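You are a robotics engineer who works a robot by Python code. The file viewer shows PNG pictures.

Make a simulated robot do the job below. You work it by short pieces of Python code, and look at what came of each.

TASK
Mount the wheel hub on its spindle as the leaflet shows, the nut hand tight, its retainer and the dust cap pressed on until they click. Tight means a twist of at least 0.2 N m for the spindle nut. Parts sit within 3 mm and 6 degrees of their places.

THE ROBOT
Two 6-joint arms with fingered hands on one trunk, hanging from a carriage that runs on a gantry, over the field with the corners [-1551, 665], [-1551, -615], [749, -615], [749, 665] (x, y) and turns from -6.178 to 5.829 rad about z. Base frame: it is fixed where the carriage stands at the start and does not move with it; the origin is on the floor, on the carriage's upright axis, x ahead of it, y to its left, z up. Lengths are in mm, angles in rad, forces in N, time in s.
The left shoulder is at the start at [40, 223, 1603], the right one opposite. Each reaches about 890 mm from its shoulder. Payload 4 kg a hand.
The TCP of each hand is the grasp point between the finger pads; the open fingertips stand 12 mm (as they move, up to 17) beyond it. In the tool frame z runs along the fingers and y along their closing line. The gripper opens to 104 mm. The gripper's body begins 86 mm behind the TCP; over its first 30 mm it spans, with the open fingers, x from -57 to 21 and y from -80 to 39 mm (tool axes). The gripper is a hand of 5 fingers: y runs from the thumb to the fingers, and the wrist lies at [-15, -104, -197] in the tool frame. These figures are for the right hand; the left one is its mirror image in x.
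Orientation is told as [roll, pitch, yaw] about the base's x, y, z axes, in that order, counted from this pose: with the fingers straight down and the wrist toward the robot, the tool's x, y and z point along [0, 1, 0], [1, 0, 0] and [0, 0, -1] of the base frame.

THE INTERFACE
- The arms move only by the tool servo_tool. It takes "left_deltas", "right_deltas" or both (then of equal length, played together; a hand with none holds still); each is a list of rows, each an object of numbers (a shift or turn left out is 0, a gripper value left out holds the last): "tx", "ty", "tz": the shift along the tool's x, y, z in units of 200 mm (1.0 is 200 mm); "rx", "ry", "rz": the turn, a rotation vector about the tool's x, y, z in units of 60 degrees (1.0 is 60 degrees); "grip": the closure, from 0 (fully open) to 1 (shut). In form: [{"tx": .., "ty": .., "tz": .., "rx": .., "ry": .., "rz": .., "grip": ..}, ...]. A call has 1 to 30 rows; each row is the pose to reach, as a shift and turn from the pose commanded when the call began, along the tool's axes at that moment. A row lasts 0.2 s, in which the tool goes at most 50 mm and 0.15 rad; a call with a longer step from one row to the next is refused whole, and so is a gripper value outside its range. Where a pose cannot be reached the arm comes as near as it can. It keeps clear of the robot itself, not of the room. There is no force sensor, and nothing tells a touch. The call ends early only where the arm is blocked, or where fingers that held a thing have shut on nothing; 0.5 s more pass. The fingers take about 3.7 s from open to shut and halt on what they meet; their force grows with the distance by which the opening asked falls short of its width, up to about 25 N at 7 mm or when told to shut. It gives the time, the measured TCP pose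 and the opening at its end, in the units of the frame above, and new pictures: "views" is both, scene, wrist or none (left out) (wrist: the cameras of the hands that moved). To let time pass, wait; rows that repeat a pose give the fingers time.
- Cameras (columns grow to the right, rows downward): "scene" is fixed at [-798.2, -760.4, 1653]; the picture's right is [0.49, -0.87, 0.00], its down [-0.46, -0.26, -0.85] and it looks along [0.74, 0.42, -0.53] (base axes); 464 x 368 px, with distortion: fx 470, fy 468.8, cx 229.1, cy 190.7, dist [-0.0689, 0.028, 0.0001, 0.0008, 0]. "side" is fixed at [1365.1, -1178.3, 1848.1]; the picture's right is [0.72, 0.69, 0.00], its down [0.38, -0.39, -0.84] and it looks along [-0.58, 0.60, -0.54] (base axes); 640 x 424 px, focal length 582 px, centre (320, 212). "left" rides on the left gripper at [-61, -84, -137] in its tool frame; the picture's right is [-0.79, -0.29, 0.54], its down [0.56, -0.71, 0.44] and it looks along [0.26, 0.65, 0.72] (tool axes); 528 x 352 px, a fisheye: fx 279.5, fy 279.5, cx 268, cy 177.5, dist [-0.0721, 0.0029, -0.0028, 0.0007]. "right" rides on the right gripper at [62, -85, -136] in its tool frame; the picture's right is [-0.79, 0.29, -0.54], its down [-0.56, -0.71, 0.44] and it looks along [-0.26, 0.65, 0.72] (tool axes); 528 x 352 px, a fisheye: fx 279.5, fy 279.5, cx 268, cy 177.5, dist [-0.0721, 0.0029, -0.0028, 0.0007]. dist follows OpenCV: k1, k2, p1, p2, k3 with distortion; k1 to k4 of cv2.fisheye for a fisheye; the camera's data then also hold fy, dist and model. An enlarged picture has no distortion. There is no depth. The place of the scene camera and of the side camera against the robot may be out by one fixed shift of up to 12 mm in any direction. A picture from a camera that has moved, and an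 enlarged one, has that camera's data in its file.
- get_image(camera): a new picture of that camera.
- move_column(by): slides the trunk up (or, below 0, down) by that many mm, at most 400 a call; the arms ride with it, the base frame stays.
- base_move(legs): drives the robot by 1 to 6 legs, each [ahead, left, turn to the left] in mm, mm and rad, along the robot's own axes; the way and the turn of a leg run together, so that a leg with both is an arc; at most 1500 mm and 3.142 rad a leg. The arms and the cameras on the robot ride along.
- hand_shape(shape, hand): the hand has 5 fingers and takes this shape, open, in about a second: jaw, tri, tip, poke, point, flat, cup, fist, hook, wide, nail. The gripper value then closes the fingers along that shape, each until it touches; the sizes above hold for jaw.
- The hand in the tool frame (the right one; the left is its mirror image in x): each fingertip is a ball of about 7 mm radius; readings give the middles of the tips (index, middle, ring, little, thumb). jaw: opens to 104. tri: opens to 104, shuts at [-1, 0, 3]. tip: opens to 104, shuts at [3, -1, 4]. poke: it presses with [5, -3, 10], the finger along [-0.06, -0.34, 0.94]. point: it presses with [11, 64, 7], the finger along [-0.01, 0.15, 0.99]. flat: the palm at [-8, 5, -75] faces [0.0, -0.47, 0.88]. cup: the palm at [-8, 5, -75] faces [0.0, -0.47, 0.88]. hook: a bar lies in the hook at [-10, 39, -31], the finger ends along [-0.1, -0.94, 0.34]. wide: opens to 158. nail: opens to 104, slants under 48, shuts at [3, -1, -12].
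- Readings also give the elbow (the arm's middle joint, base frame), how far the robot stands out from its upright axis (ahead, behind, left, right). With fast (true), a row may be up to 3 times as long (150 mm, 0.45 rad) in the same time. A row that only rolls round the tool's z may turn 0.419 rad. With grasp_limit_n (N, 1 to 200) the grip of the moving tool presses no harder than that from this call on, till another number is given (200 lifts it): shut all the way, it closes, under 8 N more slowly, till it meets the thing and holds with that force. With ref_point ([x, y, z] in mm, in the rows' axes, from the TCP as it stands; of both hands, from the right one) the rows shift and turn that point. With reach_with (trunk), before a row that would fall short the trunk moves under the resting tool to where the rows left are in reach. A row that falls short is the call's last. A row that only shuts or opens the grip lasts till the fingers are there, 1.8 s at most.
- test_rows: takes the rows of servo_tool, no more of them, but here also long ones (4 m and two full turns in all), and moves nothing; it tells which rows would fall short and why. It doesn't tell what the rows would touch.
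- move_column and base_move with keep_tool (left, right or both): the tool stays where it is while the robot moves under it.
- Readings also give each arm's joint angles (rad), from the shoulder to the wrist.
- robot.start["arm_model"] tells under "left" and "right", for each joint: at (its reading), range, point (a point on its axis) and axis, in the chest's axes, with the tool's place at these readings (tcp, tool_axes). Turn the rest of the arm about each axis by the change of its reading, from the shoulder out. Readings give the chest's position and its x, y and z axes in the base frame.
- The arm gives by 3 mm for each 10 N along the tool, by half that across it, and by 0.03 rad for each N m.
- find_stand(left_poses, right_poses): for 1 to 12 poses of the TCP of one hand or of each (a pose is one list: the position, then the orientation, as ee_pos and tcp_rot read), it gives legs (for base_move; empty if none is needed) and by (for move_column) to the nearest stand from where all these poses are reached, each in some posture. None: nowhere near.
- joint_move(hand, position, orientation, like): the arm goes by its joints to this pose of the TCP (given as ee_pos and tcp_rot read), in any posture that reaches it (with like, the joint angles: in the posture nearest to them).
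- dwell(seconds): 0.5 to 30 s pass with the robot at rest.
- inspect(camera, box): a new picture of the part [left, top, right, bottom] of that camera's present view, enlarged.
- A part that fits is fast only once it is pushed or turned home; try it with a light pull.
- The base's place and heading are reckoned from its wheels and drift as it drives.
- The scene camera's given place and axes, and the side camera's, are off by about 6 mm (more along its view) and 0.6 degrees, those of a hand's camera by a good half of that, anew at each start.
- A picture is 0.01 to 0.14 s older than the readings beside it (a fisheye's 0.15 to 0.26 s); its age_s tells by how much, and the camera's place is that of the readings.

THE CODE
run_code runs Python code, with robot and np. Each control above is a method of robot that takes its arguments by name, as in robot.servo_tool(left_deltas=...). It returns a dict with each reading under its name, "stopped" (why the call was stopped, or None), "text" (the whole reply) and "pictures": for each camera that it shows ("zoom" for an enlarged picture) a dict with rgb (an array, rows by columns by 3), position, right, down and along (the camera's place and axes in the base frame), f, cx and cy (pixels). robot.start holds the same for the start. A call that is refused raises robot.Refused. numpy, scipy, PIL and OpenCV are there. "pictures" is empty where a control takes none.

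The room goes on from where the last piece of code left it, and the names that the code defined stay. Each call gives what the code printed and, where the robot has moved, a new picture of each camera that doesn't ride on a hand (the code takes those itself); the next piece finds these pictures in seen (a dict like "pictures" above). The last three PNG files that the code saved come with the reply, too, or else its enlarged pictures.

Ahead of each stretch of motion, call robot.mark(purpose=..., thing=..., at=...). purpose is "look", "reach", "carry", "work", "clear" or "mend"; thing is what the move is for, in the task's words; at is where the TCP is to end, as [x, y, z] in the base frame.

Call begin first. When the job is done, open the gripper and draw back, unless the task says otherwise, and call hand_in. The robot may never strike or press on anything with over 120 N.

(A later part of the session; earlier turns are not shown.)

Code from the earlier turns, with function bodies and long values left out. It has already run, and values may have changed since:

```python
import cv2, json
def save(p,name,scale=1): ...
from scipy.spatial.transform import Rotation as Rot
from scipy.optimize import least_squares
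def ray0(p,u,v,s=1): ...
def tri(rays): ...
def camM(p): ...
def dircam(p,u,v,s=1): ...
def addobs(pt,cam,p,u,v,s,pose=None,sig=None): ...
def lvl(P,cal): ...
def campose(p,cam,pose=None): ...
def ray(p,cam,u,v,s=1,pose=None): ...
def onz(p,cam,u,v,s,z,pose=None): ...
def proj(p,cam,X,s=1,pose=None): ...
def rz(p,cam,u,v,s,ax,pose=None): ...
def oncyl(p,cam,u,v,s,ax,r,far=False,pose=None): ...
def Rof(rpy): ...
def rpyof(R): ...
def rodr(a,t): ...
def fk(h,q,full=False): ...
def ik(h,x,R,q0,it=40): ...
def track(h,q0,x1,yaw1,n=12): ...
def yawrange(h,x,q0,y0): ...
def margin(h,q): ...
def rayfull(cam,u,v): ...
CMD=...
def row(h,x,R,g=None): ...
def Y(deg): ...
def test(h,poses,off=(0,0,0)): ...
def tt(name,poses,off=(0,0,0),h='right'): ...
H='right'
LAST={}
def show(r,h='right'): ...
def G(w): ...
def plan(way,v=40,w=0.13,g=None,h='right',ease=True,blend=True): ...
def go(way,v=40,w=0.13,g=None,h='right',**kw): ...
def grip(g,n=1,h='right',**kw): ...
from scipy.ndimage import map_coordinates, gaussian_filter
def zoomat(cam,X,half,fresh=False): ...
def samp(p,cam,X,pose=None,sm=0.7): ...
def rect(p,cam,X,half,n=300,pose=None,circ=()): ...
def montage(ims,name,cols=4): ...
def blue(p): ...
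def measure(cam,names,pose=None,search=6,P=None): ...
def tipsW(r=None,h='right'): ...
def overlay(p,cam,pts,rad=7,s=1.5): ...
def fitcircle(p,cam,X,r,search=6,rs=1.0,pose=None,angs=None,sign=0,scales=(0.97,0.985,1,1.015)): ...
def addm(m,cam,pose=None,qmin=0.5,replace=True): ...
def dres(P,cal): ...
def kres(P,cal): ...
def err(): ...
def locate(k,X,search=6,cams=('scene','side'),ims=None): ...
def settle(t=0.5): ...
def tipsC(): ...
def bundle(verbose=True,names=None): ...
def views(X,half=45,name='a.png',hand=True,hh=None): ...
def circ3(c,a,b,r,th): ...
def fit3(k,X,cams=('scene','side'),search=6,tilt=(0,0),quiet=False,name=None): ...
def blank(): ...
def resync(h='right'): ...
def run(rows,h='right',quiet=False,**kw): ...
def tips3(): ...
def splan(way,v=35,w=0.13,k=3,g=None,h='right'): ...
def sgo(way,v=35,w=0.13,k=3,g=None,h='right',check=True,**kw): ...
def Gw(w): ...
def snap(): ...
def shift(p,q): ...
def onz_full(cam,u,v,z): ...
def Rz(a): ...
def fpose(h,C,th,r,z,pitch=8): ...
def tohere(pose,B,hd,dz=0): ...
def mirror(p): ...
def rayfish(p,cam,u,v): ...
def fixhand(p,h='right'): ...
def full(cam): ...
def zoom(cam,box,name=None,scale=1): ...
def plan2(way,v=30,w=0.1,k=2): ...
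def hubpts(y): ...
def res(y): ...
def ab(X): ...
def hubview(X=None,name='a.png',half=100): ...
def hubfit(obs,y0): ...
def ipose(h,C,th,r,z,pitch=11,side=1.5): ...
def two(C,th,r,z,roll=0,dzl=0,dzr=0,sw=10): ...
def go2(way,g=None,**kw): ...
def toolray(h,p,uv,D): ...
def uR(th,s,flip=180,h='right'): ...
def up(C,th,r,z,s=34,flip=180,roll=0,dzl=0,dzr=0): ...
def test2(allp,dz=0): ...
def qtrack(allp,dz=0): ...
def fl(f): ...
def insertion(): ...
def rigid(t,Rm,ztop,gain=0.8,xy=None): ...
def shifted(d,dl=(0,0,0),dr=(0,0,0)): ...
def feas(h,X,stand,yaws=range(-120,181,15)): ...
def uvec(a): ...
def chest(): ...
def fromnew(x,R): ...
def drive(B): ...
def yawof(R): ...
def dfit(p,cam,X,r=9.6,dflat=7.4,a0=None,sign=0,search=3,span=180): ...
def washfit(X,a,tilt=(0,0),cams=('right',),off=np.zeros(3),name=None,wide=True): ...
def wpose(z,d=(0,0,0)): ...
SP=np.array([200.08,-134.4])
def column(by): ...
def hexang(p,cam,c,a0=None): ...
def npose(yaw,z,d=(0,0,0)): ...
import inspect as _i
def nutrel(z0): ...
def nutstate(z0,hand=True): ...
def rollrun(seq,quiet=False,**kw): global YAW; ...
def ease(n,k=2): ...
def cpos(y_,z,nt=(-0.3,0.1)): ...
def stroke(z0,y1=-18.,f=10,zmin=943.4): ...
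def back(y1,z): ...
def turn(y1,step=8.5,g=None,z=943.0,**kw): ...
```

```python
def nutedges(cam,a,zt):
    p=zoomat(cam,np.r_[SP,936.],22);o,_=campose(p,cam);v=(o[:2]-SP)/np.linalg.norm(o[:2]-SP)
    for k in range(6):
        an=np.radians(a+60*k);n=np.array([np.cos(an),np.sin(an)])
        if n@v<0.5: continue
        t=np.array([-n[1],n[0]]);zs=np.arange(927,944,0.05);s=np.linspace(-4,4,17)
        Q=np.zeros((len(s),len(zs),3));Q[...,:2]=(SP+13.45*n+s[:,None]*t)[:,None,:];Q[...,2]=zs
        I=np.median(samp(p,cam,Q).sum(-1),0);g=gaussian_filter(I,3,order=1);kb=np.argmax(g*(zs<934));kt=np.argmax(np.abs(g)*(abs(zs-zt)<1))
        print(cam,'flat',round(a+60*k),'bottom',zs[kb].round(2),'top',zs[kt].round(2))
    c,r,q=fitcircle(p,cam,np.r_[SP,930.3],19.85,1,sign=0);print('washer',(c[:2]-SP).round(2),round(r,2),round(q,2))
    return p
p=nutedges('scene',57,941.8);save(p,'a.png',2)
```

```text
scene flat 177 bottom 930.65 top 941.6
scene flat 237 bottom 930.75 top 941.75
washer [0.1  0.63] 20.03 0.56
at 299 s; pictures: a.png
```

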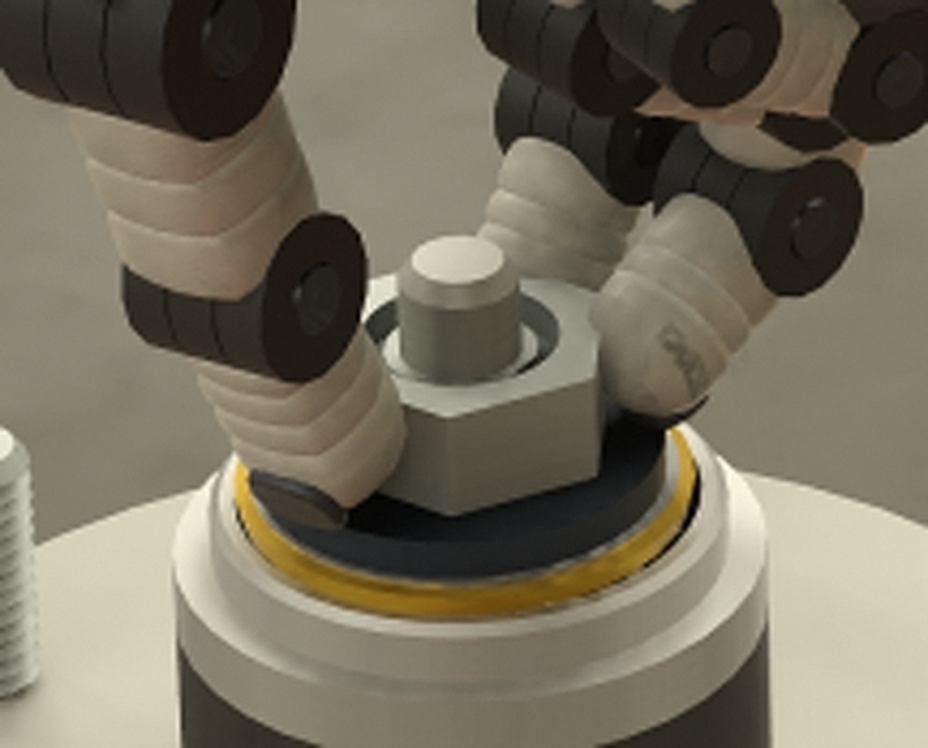

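```python
back(228.,942.5)
nutedges('side',57,941.8)
turn(115.,g=G(15),z=942.4,grasp_limit_n=30)
settle();nutstate(941.3)
views(np.array([SP[0],SP[1],938.]),30)
```

```text
t 304.2 stopped None | pos [ 199.1 -134.2  942. ] rpy(deg) [   0.     0.2 -132.1] w 43.0 | err [-3.   1.8 -0.5] [ 0.13 -0.12 -0.07] | q [ 0.27  0.03  0.    0.98  0.22 -1.87 -2.84] chest [-195.6, -331.3, 1599.0]
side flat 297 bottom 930.7 top 941.7
side flat 357 bottom 930.65 top 941.8
washer [0.25 0.36] 19.9 0.68
t 308.3 stopped None | pos [ 200.8 -136.9  941.5] rpy(deg) [ -0.3  -0.1 115. ] w 20.5 | err [ 1.7 -0.8 -0.9] [ 0.23 -0.21  0.05] | q [-0.24  0.26  0.    1.58  0.84 -0.96 -1.09] chest [-195.0, -331.8, 1599.6]
[[7.5, 17.7, 3.0], [-9.8, 16.3, 2.8], [-27.4, -4.5, -65.2], [-44.2, -7.0, -69.6], [0.3, -18.2, 3.5]]
t 308.8 stopped None | pos [ 200.7 -136.9  941.5] rpy(deg) [ -0.3   0.  115. ] w 20.5 | err [ 1.6 -0.8 -0.9] [ 0.12 -0.26  0.05] | q [-0.24  0.26  0.    1.58  0.84 -0.96 -1.09] chest [-195.0, -331.8, 1599.7]
side nut top z 941.6 lat [0.31 0.34] q 0.48 hex (np.float64(3.75), np.float64(1.19))
scene nut top z 941.31 lat [-0.03  0.04] q 0.61 hex (np.float64(8.0), np.float64(1.34))
hand: hex (np.float64(8.0), np.float64(1.8)) hand yaw 115.0 in tool [0.81 0.84 0.55] cmd-frame offset [-2.09 -1.25  0.54] q 0.83
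at 309 s; pictures: scene, side, a.png
```

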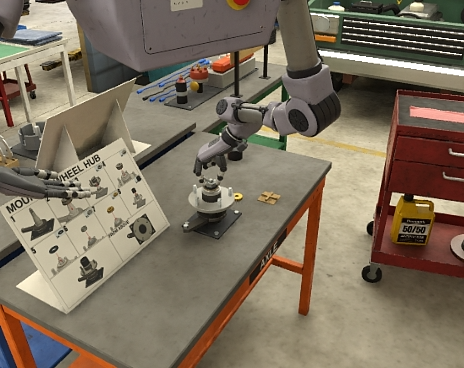

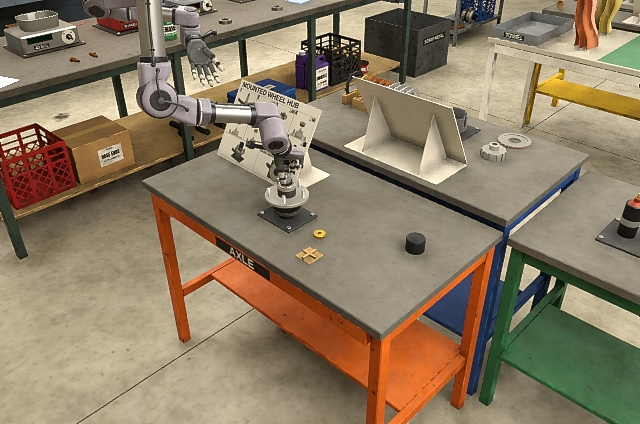

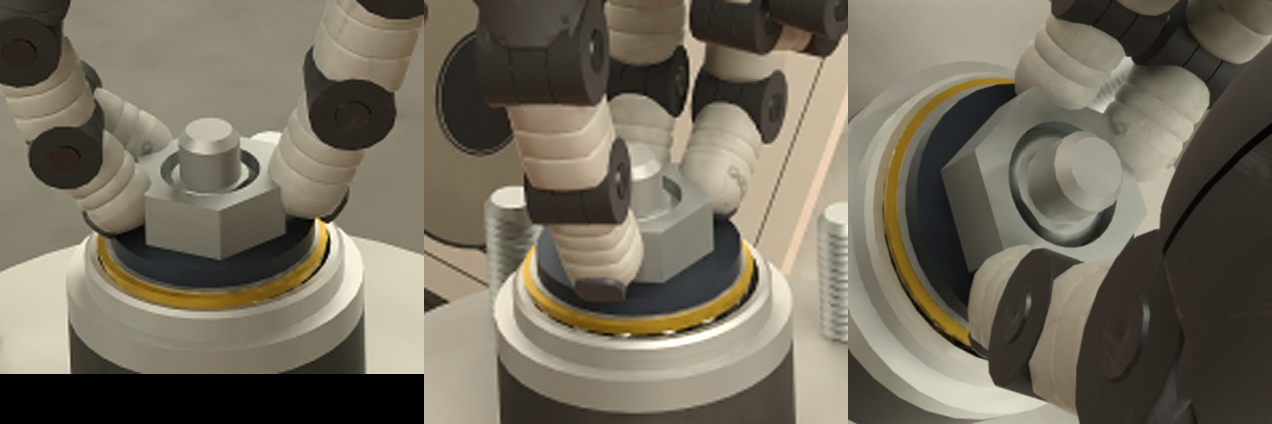

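```python
turn(80.,step=5,z=942.3)
settle();nutstate(941.2)
views(np.array([SP[0],SP[1],938.]),30)
```

```text
t 310.6 stopped None | pos [ 199.6 -136.3  942.2] rpy(deg) [-0.3 -0.2 80.2] w 20.4 | err [ 0.4 -0.4 -0.1] [ 0.12 -0.31  0.21] | q [-0.34  0.1   0.    1.63  0.33 -0.66 -0.37] chest [-194.9, -332.0, 1599.6]
[[7.5, 17.7, 3.0], [-9.8, 16.3, 2.8], [-27.4, -4.5, -65.2], [-44.2, -7.0, -69.6], [0.3, -18.2, 3.5]]
t 311.1 stopped None | pos [ 199.6 -136.3  942.2] rpy(deg) [-0.5  0.  80.3] w 20.4 | err [ 0.4 -0.4 -0.1] [-0.08 -0.45  0.27] | q [-0.34  0.1   0.    1.63  0.32 -0.66 -0.36] chest [-194.9, -332.0, 1599.7]
side nut top z 941.15 lat [-0. -0.] q 0.63 hex (np.float64(34.5), np.float64(1.29))
scene nut top z 941.16 lat [-0.03  0.05] q 0.61 hex (np.float64(33.75), np.float64(1.45))
hand: hex (np.float64(33.25), np.float64(1.86)) hand yaw 80.0 in tool [0.58 1.23 0.73] cmd-frame offset [-1.24 -0.19  0.42] q 0.82
at 311 s; pictures: scene, side, a.png
```

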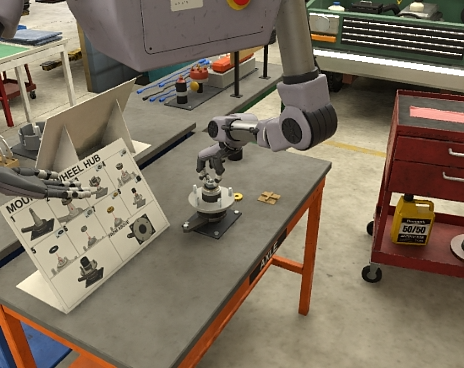

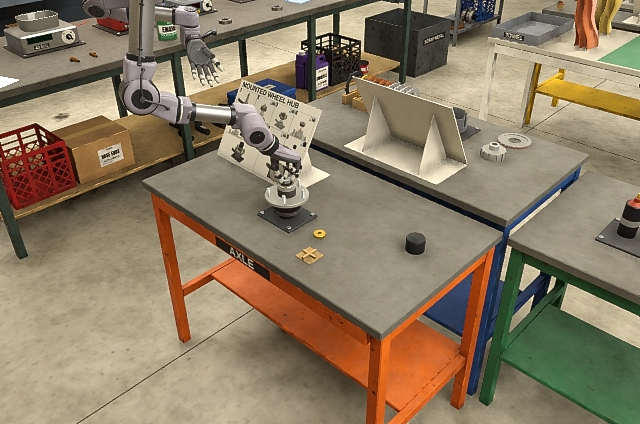

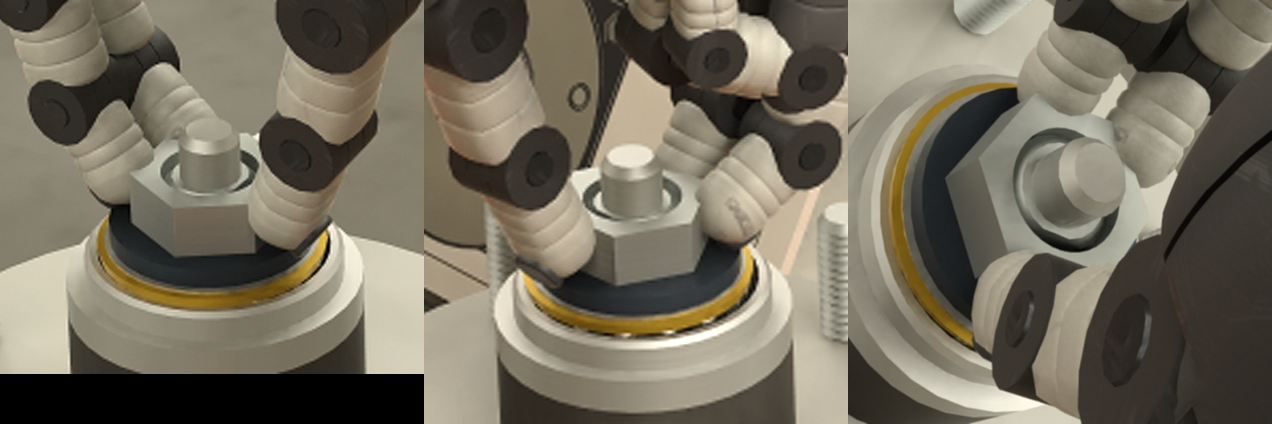

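```python
turn(60.,step=4,z=942.2)
settle();nutstate(941.1)
views(np.array([SP[0],SP[1],938.]),30)
```

```text
t 312.5 stopped None | pos [ 199.  -137.2  941.8] rpy(deg) [-0.2 -0.1 60.3] w 20.4 | err [-0.3 -1.4 -0.4] [ 0.01 -0.21  0.27] | q [-0.36  0.    0.    1.57 -0.12 -0.57  0.19] chest [-195.2, -332.0, 1599.7]
[[7.5, 17.7, 3.0], [-9.8, 16.3, 2.8], [-27.4, -4.5, -65.2], [-44.2, -7.0, -69.6], [-0.8, -17.0, 2.4]]
t 313.0 stopped None | pos [ 199.1 -137.3  941.8] rpy(deg) [-0.2 -0.2 60.4] w 20.4 | err [-0.2 -1.5 -0.4] [ 0.06 -0.23  0.45] | q [-0.36  0.    0.    1.57 -0.12 -0.57  0.19] chest [-195.1, -332.0, 1599.7]
side nut top z 941.06 lat [-0.02 -0.02] q 0.7 hex (np.float64(17.0), np.float64(1.49))
scene nut top z 941.33 lat [-0.37  0.58] q 0.47 hex (np.float64(29.75), np.float64(1.16))
hand: hex (np.float64(16.25), np.float64(1.82)) hand yaw 60.0 in tool [0.36 1.36 0.62] cmd-frame offset [-0.4  -0.03  0.53] q 0.77
at 313 s; pictures: scene, side, a.png
```

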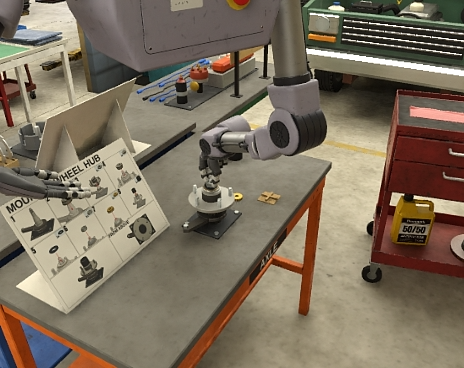

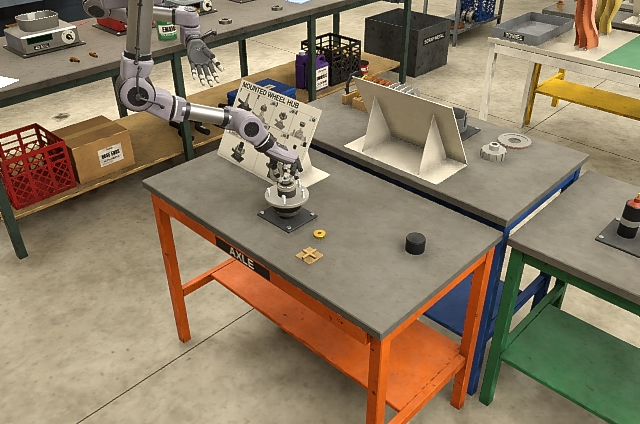

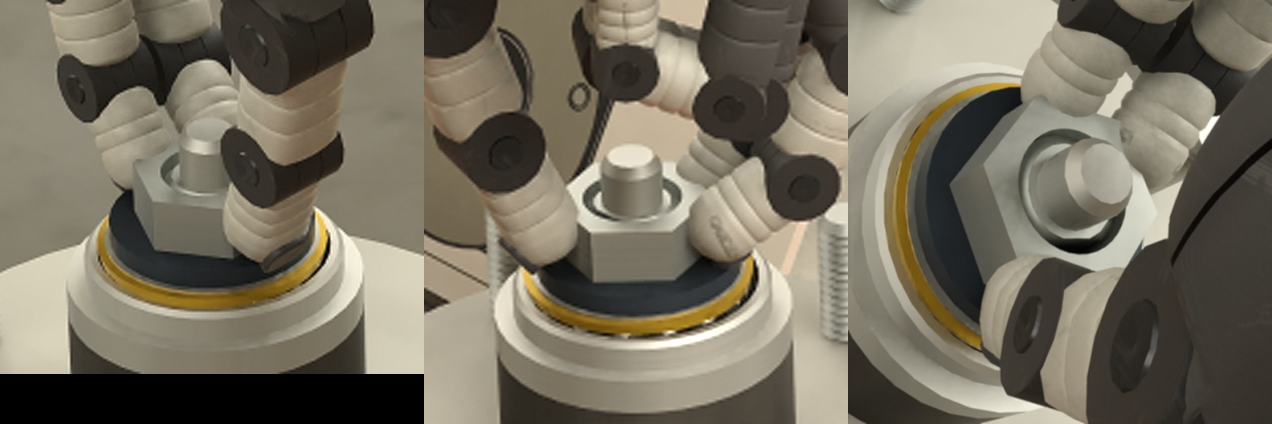

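```python
turn(45.,step=3,z=942.1,g=G(10))
settle();nutstate(941.05)
views(np.array([SP[0],SP[1],938.]),30)
```

```text
t 314.6 stopped None | pos [ 198.9 -137.7  941.7] rpy(deg) [-0.1 -0.1 45.7] w 20.4 | err [-0.5 -2.  -0.4] [ 0.04 -0.12  0.72] | q [-0.35 -0.05  0.    1.51 -0.46 -0.58  0.65] chest [-195.2, -332.1, 1599.7]
[[7.5, 17.7, 3.0], [-9.8, 16.3, 2.8], [-27.4, -4.5, -65.2], [-44.2, -7.0, -69.6], [-1.4, -17.5, 2.5]]
t 315.1 stopped None | pos [ 199.3 -137.5  942. ] rpy(deg) [-0.1 -0.3 45.5] w 20.0 | err [-0.1 -1.8 -0.1] [ 0.12 -0.28  0.49] | q [-0.35 -0.05  0.    1.51 -0.47 -0.58  0.65] chest [-195.2, -332.2, 1599.7]
side nut top z 941.04 lat [-0.02 -0.02] q 0.71 hex (np.float64(7.25), np.float64(1.34))
scene nut top z 941.62 lat [ 0.25 -0.4 ] q 0.37 hex (np.float64(55.0), np.float64(1.1))
hand: hex (np.float64(6.75), np.float64(1.57)) hand yaw 45.0 in tool [0.98 1.61 0.61] cmd-frame offset [-0.18  0.52  0.45] q 0.82
at 315 s; pictures: scene, side, a.png
```

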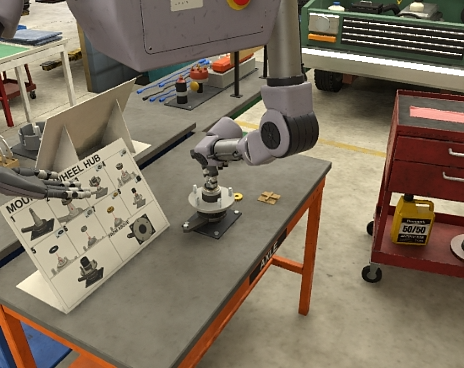

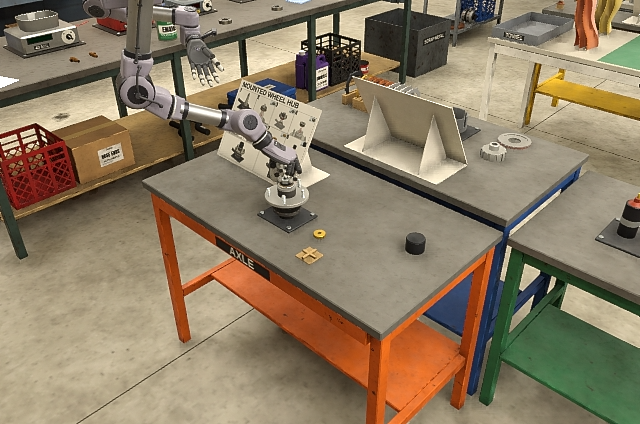

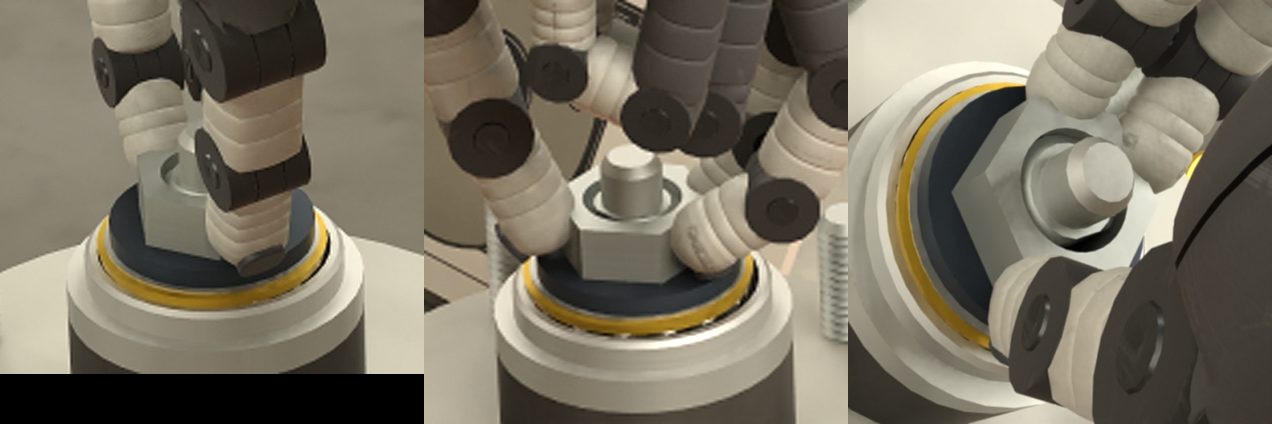

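```python
turn(37.,step=2.7,z=942.1)
settle();nutstate(941.03)
pL=[robot.get_image(camera='right')['pictures']['right'] for _ in range(3)];rL=np.array(LAST['right_tcp_rot'])
sL=zoomat('side',np.r_[SP,1040.],130)
views(np.array([SP[0],SP[1],938.]),30);save(pL[0],'b.png',2)
```

```text
t 316.3 stopped None | pos [ 199.5 -138.   942. ] rpy(deg) [-0.2 -0.2 37.5] w 20.0 | err [-0.  -2.3 -0.1] [-0.04 -0.32  0.53] | q [-0.34 -0.08  0.    1.48 -0.62 -0.62  0.87] chest [-195.2, -332.2, 1599.7]
[[7.5, 17.7, 3.0], [-10.0, 14.7, 3.1], [-27.4, -4.5, -65.2], [-44.2, -7.0, -69.6], [-1.2, -16.7, 1.6]]
t 316.8 stopped None | pos [ 199.  -138.6  941.6] rpy(deg) [-0.2 -0.2 37.5] w 20.0 | err [-0.5 -2.9 -0.5] [-0.04 -0.32  0.53] | q [-0.34 -0.08  0.    1.48 -0.62 -0.62  0.87] chest [-195.2, -332.2, 1599.7]
side nut top z 941.05 lat [-0.02 -0.03] q 0.67 hex (np.float64(1.25), np.float64(1.3))
scene nut top z 941.07 lat [-0.29  0.46] q 0.49 hex (np.float64(3.0), np.float64(1.3))
hand: hex (np.float64(0.75), np.float64(1.59)) hand yaw 37.0 in tool [2.05 1.8  0.43] cmd-frame offset [-0.33  1.44  0.62] q 0.76
at 317 s; pictures: scene, side, a.png, b.png
```

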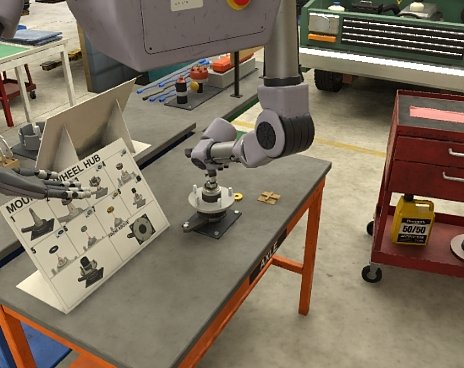

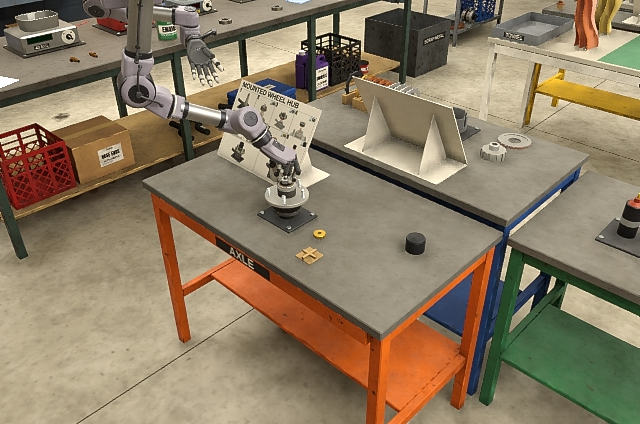

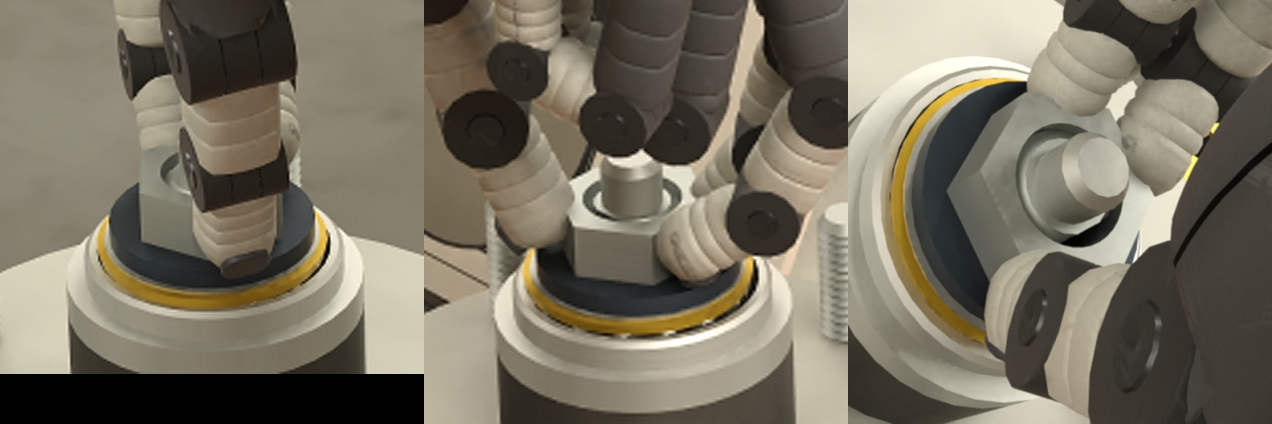

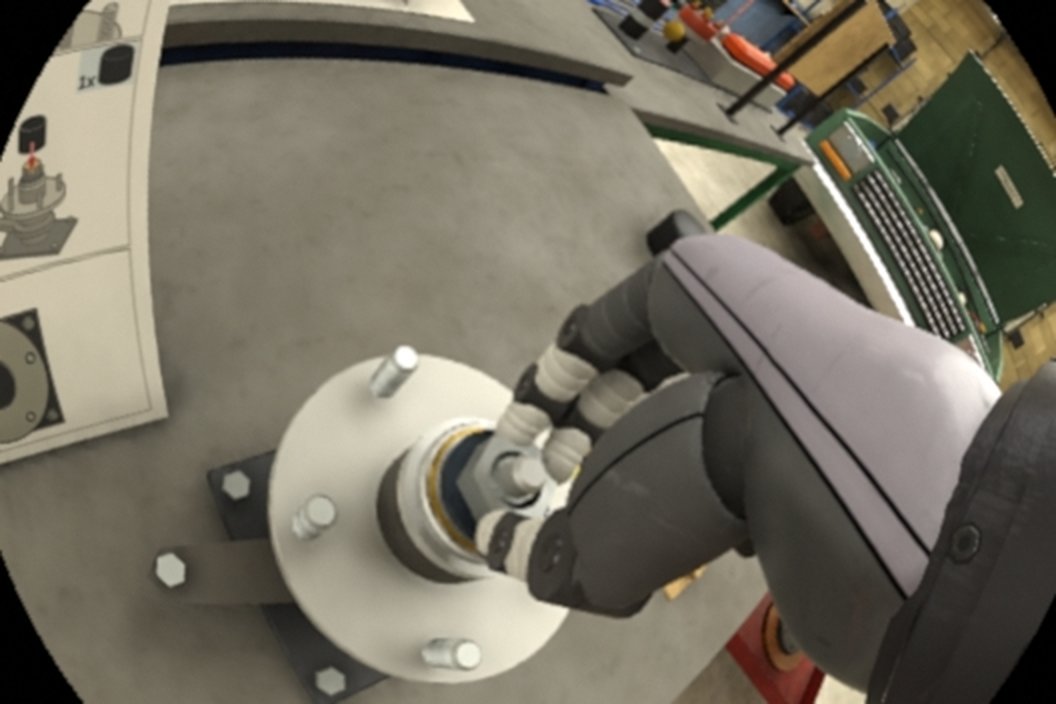

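```python
turn(27.,step=2.5,z=942.1)
settle();nutstate(941.0)
pL=[robot.get_image(camera='right')['pictures']['right'] for _ in range(3)];rL=np.array(LAST['right_tcp_rot'])
zL=robot.inspect(camera='right',box=[400,30,510,140])['pictures']['zoom'];zL2=robot.inspect(camera='right',box=[20,0,130,110])['pictures']['zoom']
views(np.array([SP[0],SP[1],938.]),30)
```

```text
t 317.9 stopped None | pos [ 198.5 -138.7  941.6] rpy(deg) [-0.3 -0.3 27.5] w 19.9 | err [-1.2 -3.1 -0.5] [-0.1  -0.44  0.5 ] | q [-0.32 -0.11  0.    1.44 -0.76 -0.7   1.11] chest [-195.1, -332.2, 1599.7]
[[7.0, 18.5, 3.4], [-10.0, 16.9, 2.4], [-27.4, -4.5, -65.2], [-44.2, -7.0, -69.6], [-1.2, -16.7, 1.6]]
t 318.4 stopped None | pos [ 198.5 -138.8  941.7] rpy(deg) [-0.3 -0.2 27.4] w 19.5 | err [-1.2 -3.2 -0.4] [-0.15 -0.33  0.44] | q [-0.32 -0.11  0.    1.44 -0.76 -0.7   1.11] chest [-195.1, -332.3, 1599.7]
side nut top z 941.03 lat [-0.02 -0.02] q 0.62 hex (np.float64(55.0), np.float64(1.35))
scene nut top z 939.28 lat [ 0.17 -0.27] q 0.43 hex (np.float64(5.0), np.float64(1.2))
hand: hex (np.float64(54.75), np.float64(1.63)) hand yaw 27.0 in tool [2.24 2.06 0.67] cmd-frame offset [0.42 1.7  0.41] q 0.84
at 318 s; pictures: scene, side, a.png
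```

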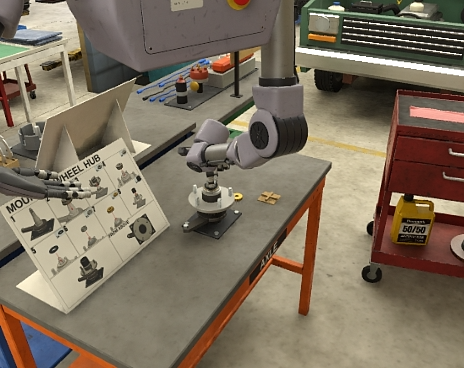

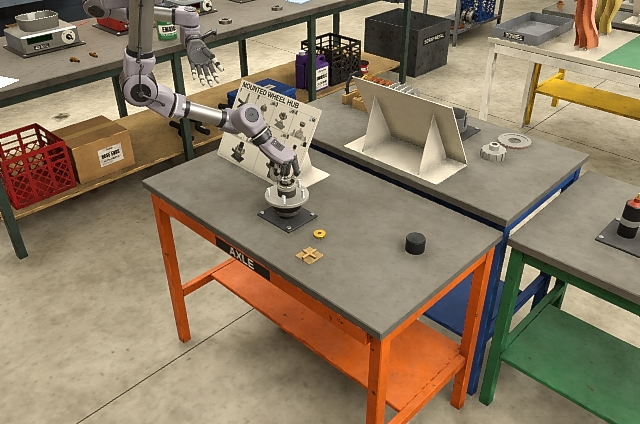

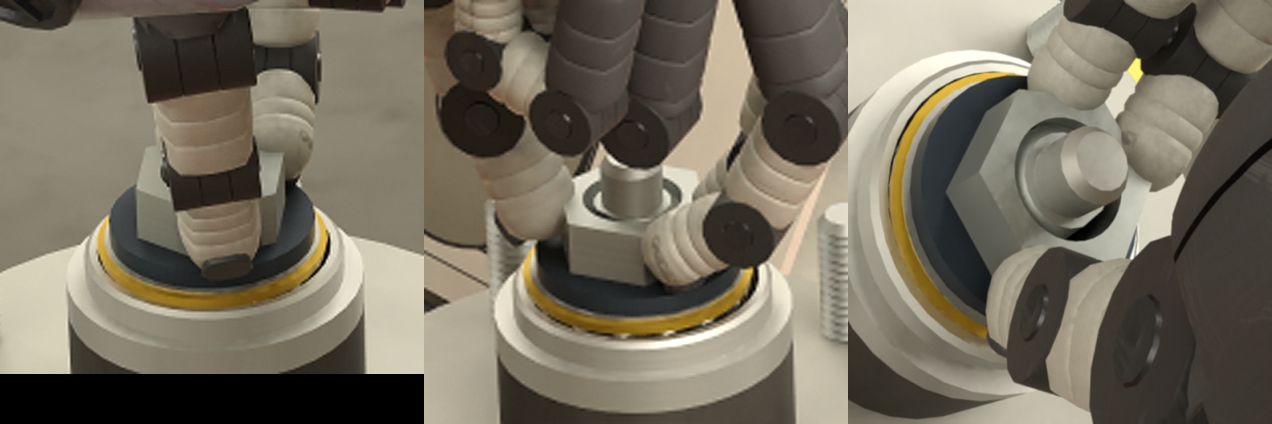

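```python
turn(15.,step=3,z=942.1)
settle();nutstate(941.0)
def keep(): return [robot.inspect(camera='right',box=b)['pictures']['zoom'] for b in ([330,0,440,110],[400,40,510,150],[200,0,310,60])],[robot.get_image(camera='right')['pictures']['right'] for _ in range(3)],np.array(LAST['right_tcp_rot'])
KL=keep()
views(np.array([SP[0],SP[1],938.]),30);save(KL[1][0],'b.png',2)
```

```text
t 319.6 stopped None | pos [ 198.5 -139.   941.8] rpy(deg) [-0.1 -0.4 15.9] w 19.3 | err [-1.4 -3.4 -0.3] [-0.   -0.42  0.87] | q [-0.28 -0.14  0.    1.4  -0.86 -0.82  1.33] chest [-195.0, -332.5, 1599.0]
[[7.3, 18.6, 3.8], [-9.6, 14.8, 2.8], [-27.4, -4.5, -65.2], [-44.2, -7.0, -69.6], [-1.2, -16.7, 1.6]]
t 320.1 stopped None | pos [ 198.5 -139.   941.8] rpy(deg) [-0.1 -0.4 15.9] w 19.3 | err [-1.4 -3.4 -0.3] [-0.   -0.42  0.87] | q [-0.28 -0.14  0.    1.4  -0.86 -0.82  1.33] chest [-194.9, -332.5, 1599.0]
side nut top z 941.01 lat [-0.01 -0.01] q 0.63 hex (np.float64(49.25), np.float64(1.4))
scene nut top z 941.13 lat [-0.29  0.46] q 0.59 hex (np.float64(59.0), np.float64(1.13))
hand: hex (np.float64(49.0), np.float64(1.89)) hand yaw 15.0 in tool [2.86 1.6  0.63] cmd-frame offset [0.58 2.   0.45] q 0.81
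at 320 s; pictures: scene, side, a.png, b.png
```

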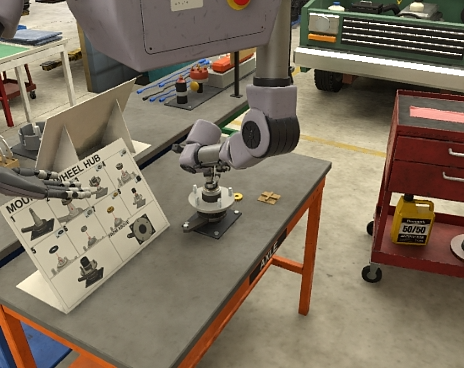

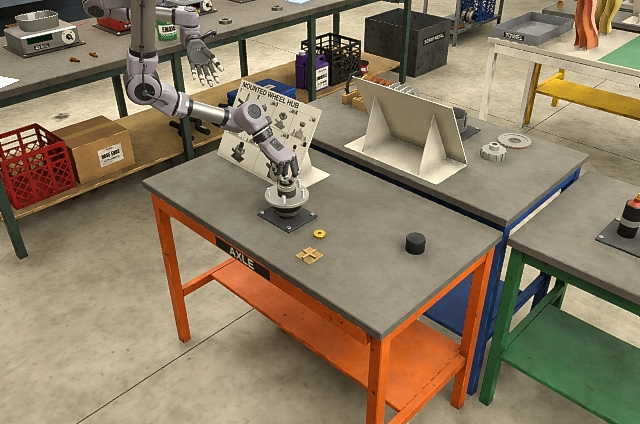

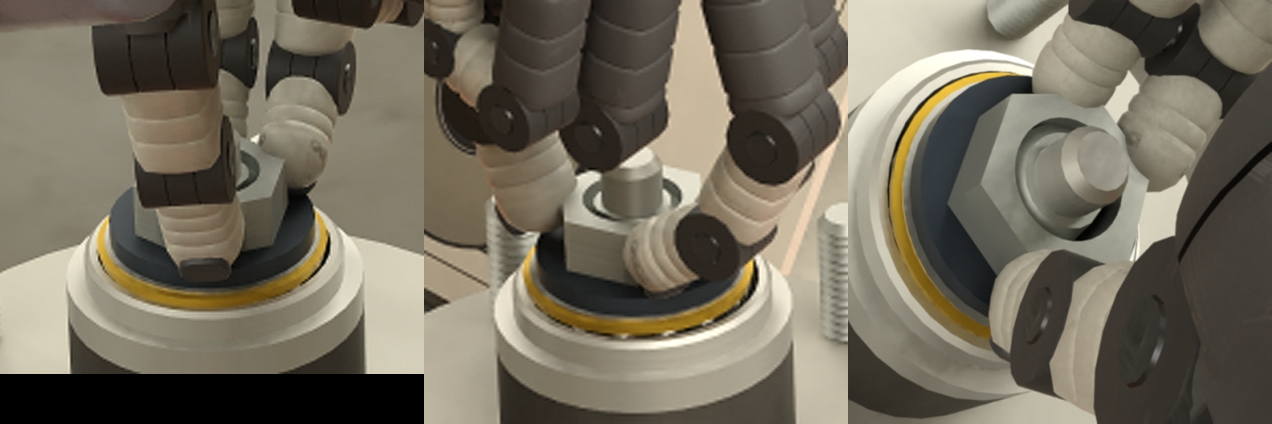

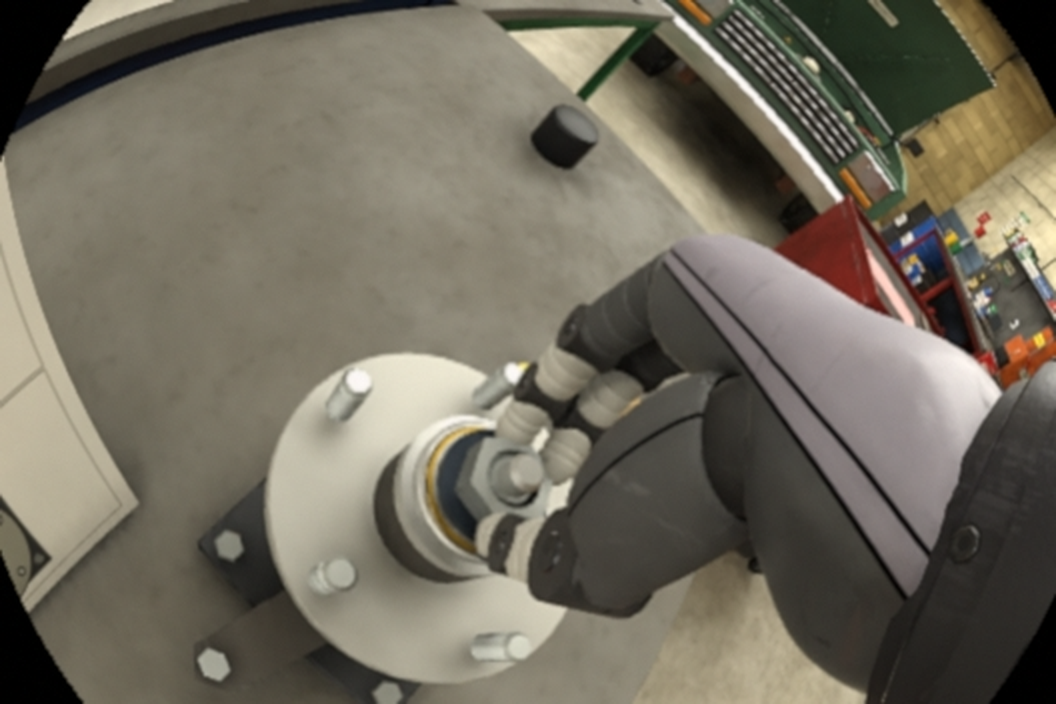

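```python
robot.mark(purpose='clear',thing='spindle nut',at=[float(v) for v in CMD[H][0]+[0,0,30]])
grip(G(50));settle()
KU=keep();nutstate(941.0)
# rotation between the two pictures from far background features
def rays_(p,uv):
    d=np.c_[(uv[:,0]-p['cx'])/p['f'],(uv[:,1]-p['cy'])/p['f'],np.ones(len(uv))];return d/np.linalg.norm(d,axis=1)[:,None]
a=np.mean([p['rgb'] for p in KL[1]],0).astype(np.uint8);b=np.mean([p['rgb'] for p in KU[1]],0).astype(np.uint8)
ga,gb=[cv2.cvtColor(i,cv2.COLOR_RGB2GRAY) for i in(a,b)]
m=np.zeros_like(ga);cv2.fillPoly(m,[np.array([[345,6],[470,6],[505,60],[520,160],[490,160],[430,95]])],255)
pts=cv2.goodFeaturesToTrack(ga,300,0.02,4,mask=m);p2,st,er=cv2.calcOpticalFlowPyrLK(ga,gb,pts,None,winSize=(15,15),maxLevel=2)
K_=np.array([[279.5,0,268],[0,279.5,177.5],[0,0,1]]);D_=np.array([-0.0721,0.0029,-0.0028,0.0007])
un=lambda q:(lambda u:u/np.linalg.norm(u,axis=1)[:,None])(np.c_[cv2.fisheye.undistortPoints(q.astype(np.float64),K_,D_)[:,0],np.ones(len(q))])
ok=st[:,0]==1;Ct=np.array([[-0.79,0.29,-0.54],[-0.56,-0.71,0.44],[-0.26,0.65,0.72]]).T;Mw=CMD[H][1]@Ct
A_=un(pts[ok])@Mw.T;B_=un(p2[ok])@Mw.T
s=least_squares(lambda w:(Rot.from_rotvec(w).apply(A_)-B_).ravel(),np.zeros(3),loss='cauchy',f_scale=0.0005)
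print('loaded minus unloaded (deg, base axes)',np.degrees(s.x).round(3),len(A_),'-> twist',abs(s.x[2])/0.03,'Nm')
views(np.array([SP[0],SP[1],938.]),35)
```

```text
t 321.7 stopped None | pos [ 198.7 -133.9  941. ] rpy(deg) [ 0.1 -0.1 14.9] w 50.3 | err [-1.2  1.7 -1.1] [ 0.13 -0.03 -0.1 ] | q [-0.28 -0.14  0.    1.39 -0.87 -0.83  1.35] chest [-193.7, -332.7, 1598.8]
t 322.2 stopped None | pos [ 198.7 -134.   940.9] rpy(deg) [ 0.1 -0.1 14.9] w 50.3 | err [-1.2  1.6 -1.2] [ 0.13 -0.03 -0.1 ] | q [-0.28 -0.14  0.    1.39 -0.87 -0.83  1.35] chest [-193.7, -332.7, 1598.8]
side nut top z 941.09 lat [0. 0.] q 0.69 hex (np.float64(50.0), np.float64(1.74))
scene nut top z 941.06 lat [ 0.1  -0.15] q 0.59 hex (np.float64(48.75), np.float64(1.4))
hand: hex (np.float64(50.25), np.float64(2.42)) hand yaw 15.0 in tool [-0.91  1.46  0.41] cmd-frame offset [ 1.42 -1.69  0.6 ] q 0.82
loaded minus unloaded (deg, base axes) [-0.163 -0.101  0.946] 155 -> twist 0.5506368740721457 Nm
at 322 s; pictures: scene, side, a.png
```

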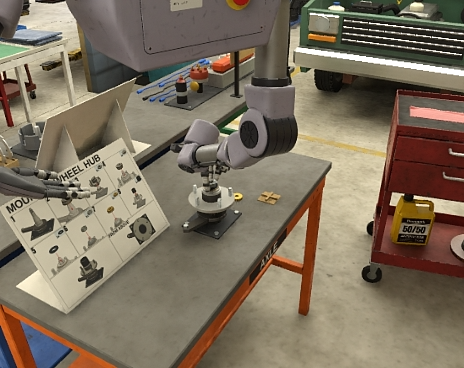

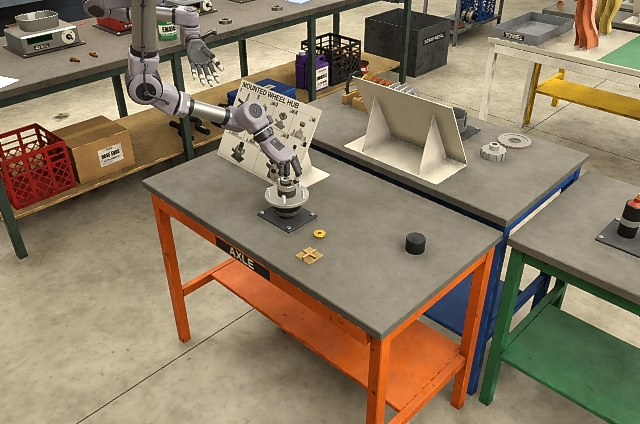

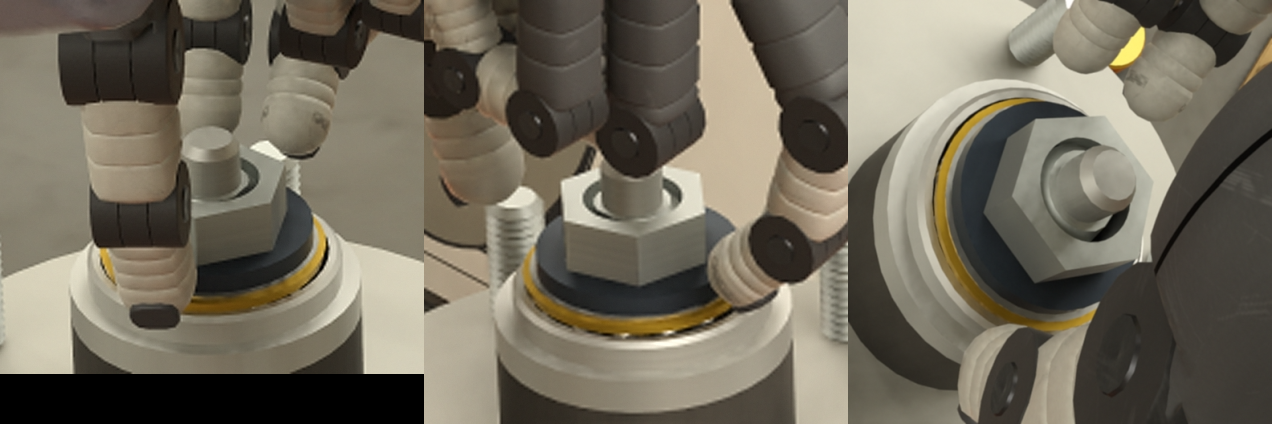

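```python
cp0,hd0=chest();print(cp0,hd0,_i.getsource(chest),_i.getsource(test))
Rl=Rof(LAST['left_tcp_rot']);xl=np.array(LAST['left_ee_pos'])
LP={'tcp':xl,'wrist':xl+Rl@[15,-104,-197],'cam':xl+Rl@[-61,-84,-137],'tip':xl+Rl@[10,106,-20],'elbow':np.array(LAST['left_elbow'])}
print({k:v.round() for k,v in LP.items()})
def virt(X,yaw,B,hd,zc):
    return (np.r_[cp0[:2],0]+Rz(hd0-hd)@(np.array(X,float)-np.r_[B,0])+[0,0,cp0[2]-zc],Y(yaw+hd0-hd))
def okv(*a): return 'every row' in test(H,[virt(*a)]).split('\n')[0]
for B,hd,zc in (((30,-330),66.6,1490),((40,-360),66.6,1480),((0,-400),90,1470),((0,-360),80,1480)):
    print(B,hd,zc)
    for nm,X in (('ret',(350,-140,812)),('sp',(200,-134,935)),('sp hi',(200,-134,1020)),('cap',(601,5,825))):
        print('  ',nm,[y for y in range(20,200,15) if okv(X,y,B,hd,zc)])
pa=zoomat('scene',[350,-140,806],30);pb=zoomat('side',[350,-140,806],30);montage([pa['rgb'],pb['rgb'][:,108:532]],'a.png')
save(zoom('scene',[75,150,175,260]),'b.png',2)
```

```text
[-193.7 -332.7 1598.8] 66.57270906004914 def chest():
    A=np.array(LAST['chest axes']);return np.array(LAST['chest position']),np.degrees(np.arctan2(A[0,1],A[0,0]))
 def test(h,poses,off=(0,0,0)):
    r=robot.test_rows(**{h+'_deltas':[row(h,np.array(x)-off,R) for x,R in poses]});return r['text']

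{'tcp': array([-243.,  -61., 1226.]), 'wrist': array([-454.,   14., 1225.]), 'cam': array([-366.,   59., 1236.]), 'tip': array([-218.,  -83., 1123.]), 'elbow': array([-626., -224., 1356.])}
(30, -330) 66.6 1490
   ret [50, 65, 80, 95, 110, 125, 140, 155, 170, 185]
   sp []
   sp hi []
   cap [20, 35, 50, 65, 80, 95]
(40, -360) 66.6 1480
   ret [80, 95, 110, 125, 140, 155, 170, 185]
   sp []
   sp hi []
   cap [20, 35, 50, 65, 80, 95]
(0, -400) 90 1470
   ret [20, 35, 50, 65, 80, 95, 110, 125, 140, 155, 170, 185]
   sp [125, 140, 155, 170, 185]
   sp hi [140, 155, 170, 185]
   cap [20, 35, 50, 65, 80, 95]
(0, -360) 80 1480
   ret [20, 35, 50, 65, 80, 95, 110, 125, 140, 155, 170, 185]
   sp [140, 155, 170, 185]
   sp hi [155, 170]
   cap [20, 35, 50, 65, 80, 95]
at 322 s; pictures: scene, side, a.png, b.png
```

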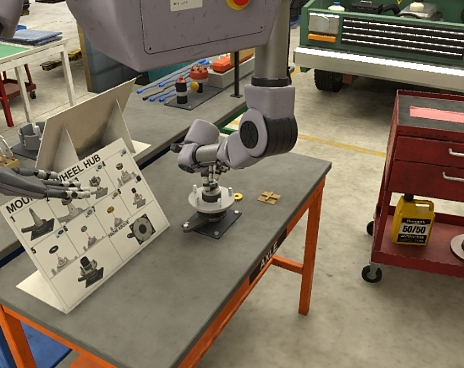

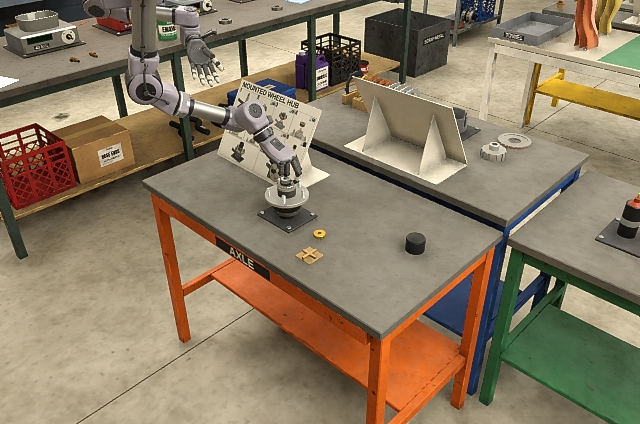

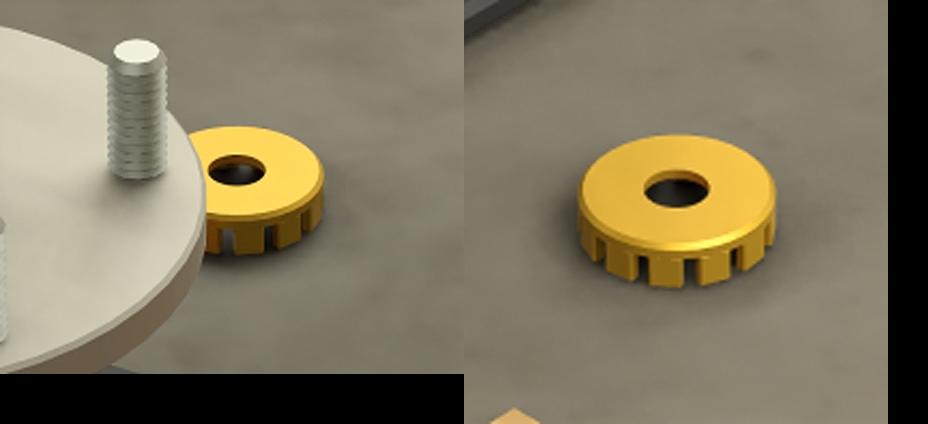

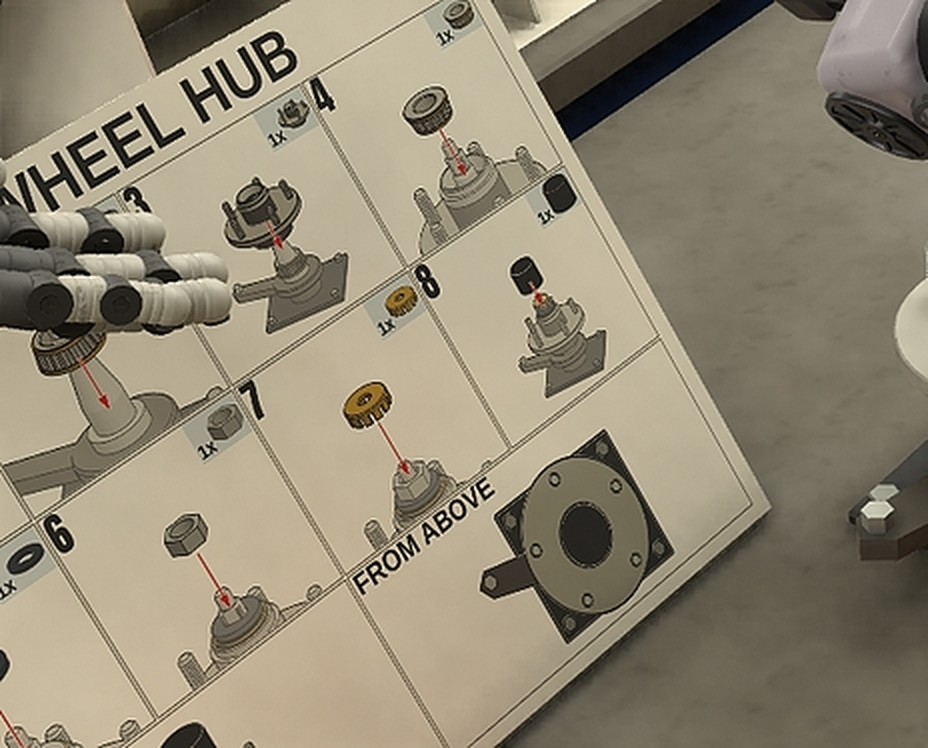

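```python
print(test(H,[virt((200,-134,935),110,(0,-400),90,1470)])[:400])
print(test(H,[virt((200,-134,1000),110,(0,-400),90,1470)])[:400])
for B,hd,zc in (((-60,-330),66.6,1470),((-60,-380),90,1470),((-40,-430),100,1470),((-40,-400),110,1500),((-40,-450),120,1490)):
    print(B,hd,zc)
    for nm,X in (('ret',(350,-140,812)),('sp',(200,-134,935)),('sp hi',(200,-134,1000)),('cap',(601,5,830))):
        print('  ',nm,[y for y in range(15,200,15) if okv(X,y,B,hd,zc)])
blank()
```

```text
right hand would fall short: row 1 (row 1: the arm would meet the robot's body; short by 105.0 mm and 0.803 rad; another posture of the arm reaches the last pose; with reach_with the robot looks for a place from which the rows are in reach)
right fingertips at the last pose, as now bent (base frame): [[87.0, -135.0, 1059.0], [105.0, -136.0, 1059.0], [119.0, -176.0, 1119.0], [134.0, -180.0, 1125.0]
right hand would fall short: row 1 (row 1: the arm would meet the robot's body; short by 162.0 mm and 0.942 rad; the last pose is in reach with the trunk moved by -50.0 mm; with reach_with the robot looks for a place from which the rows are in reach)
right fingertips at the last pose, as now bent (base frame): [[87.0, -135.0, 1124.0], [105.0, -137.0, 1124.0], [118.0, -177.0, 1184.0], [134.0, -181.
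(-60, -330) 66.6 1470
   ret [15, 30, 45, 60, 75, 90, 105, 120, 135, 150, 165, 180, 195]
   sp [120, 135, 150, 165, 180]
   sp hi [135, 150, 165]
   cap [15, 30, 45, 60]
(-60, -380) 90 1470
   ret [15, 30, 45, 60, 75, 90, 105, 120, 135, 150, 165, 180, 195]
   sp [90, 105, 120, 135, 150, 165, 180, 195]
   sp hi [90, 105, 120, 135, 150, 165, 180, 195]
   cap [15, 30, 45, 60, 75]
(-40, -430) 100 1470
   ret [15, 30, 45, 60, 75, 90, 105, 120, 135, 150, 165, 180, 195]
   sp [75, 90, 105, 120, 135, 150, 165, 180, 195]
   sp hi [90, 105, 120, 135, 150, 165, 180, 195]
   cap [15, 30, 45, 60, 75]
(-40, -400) 110 1500
   ret [15, 30, 45, 60, 75, 90, 120, 135, 150, 165, 180, 195]
   sp [60, 75, 90, 105, 120, 135, 150, 165, 180, 195]
   sp hi [75, 90, 105, 120, 135, 150, 165, 180, 195]
   cap [15, 30, 45, 60]
(-40, -450) 120 1490
   ret [15, 30, 45, 60, 75, 90, 150, 165, 180, 195]
   sp [15, 30, 45, 60, 75, 90, 105, 120, 135, 150, 165, 180, 195]
   sp hi [15, 30, 45, 60, 75, 90, 105]
   cap [15, 30, 45]
at 322 s; pictures: scene, side, z.png
```

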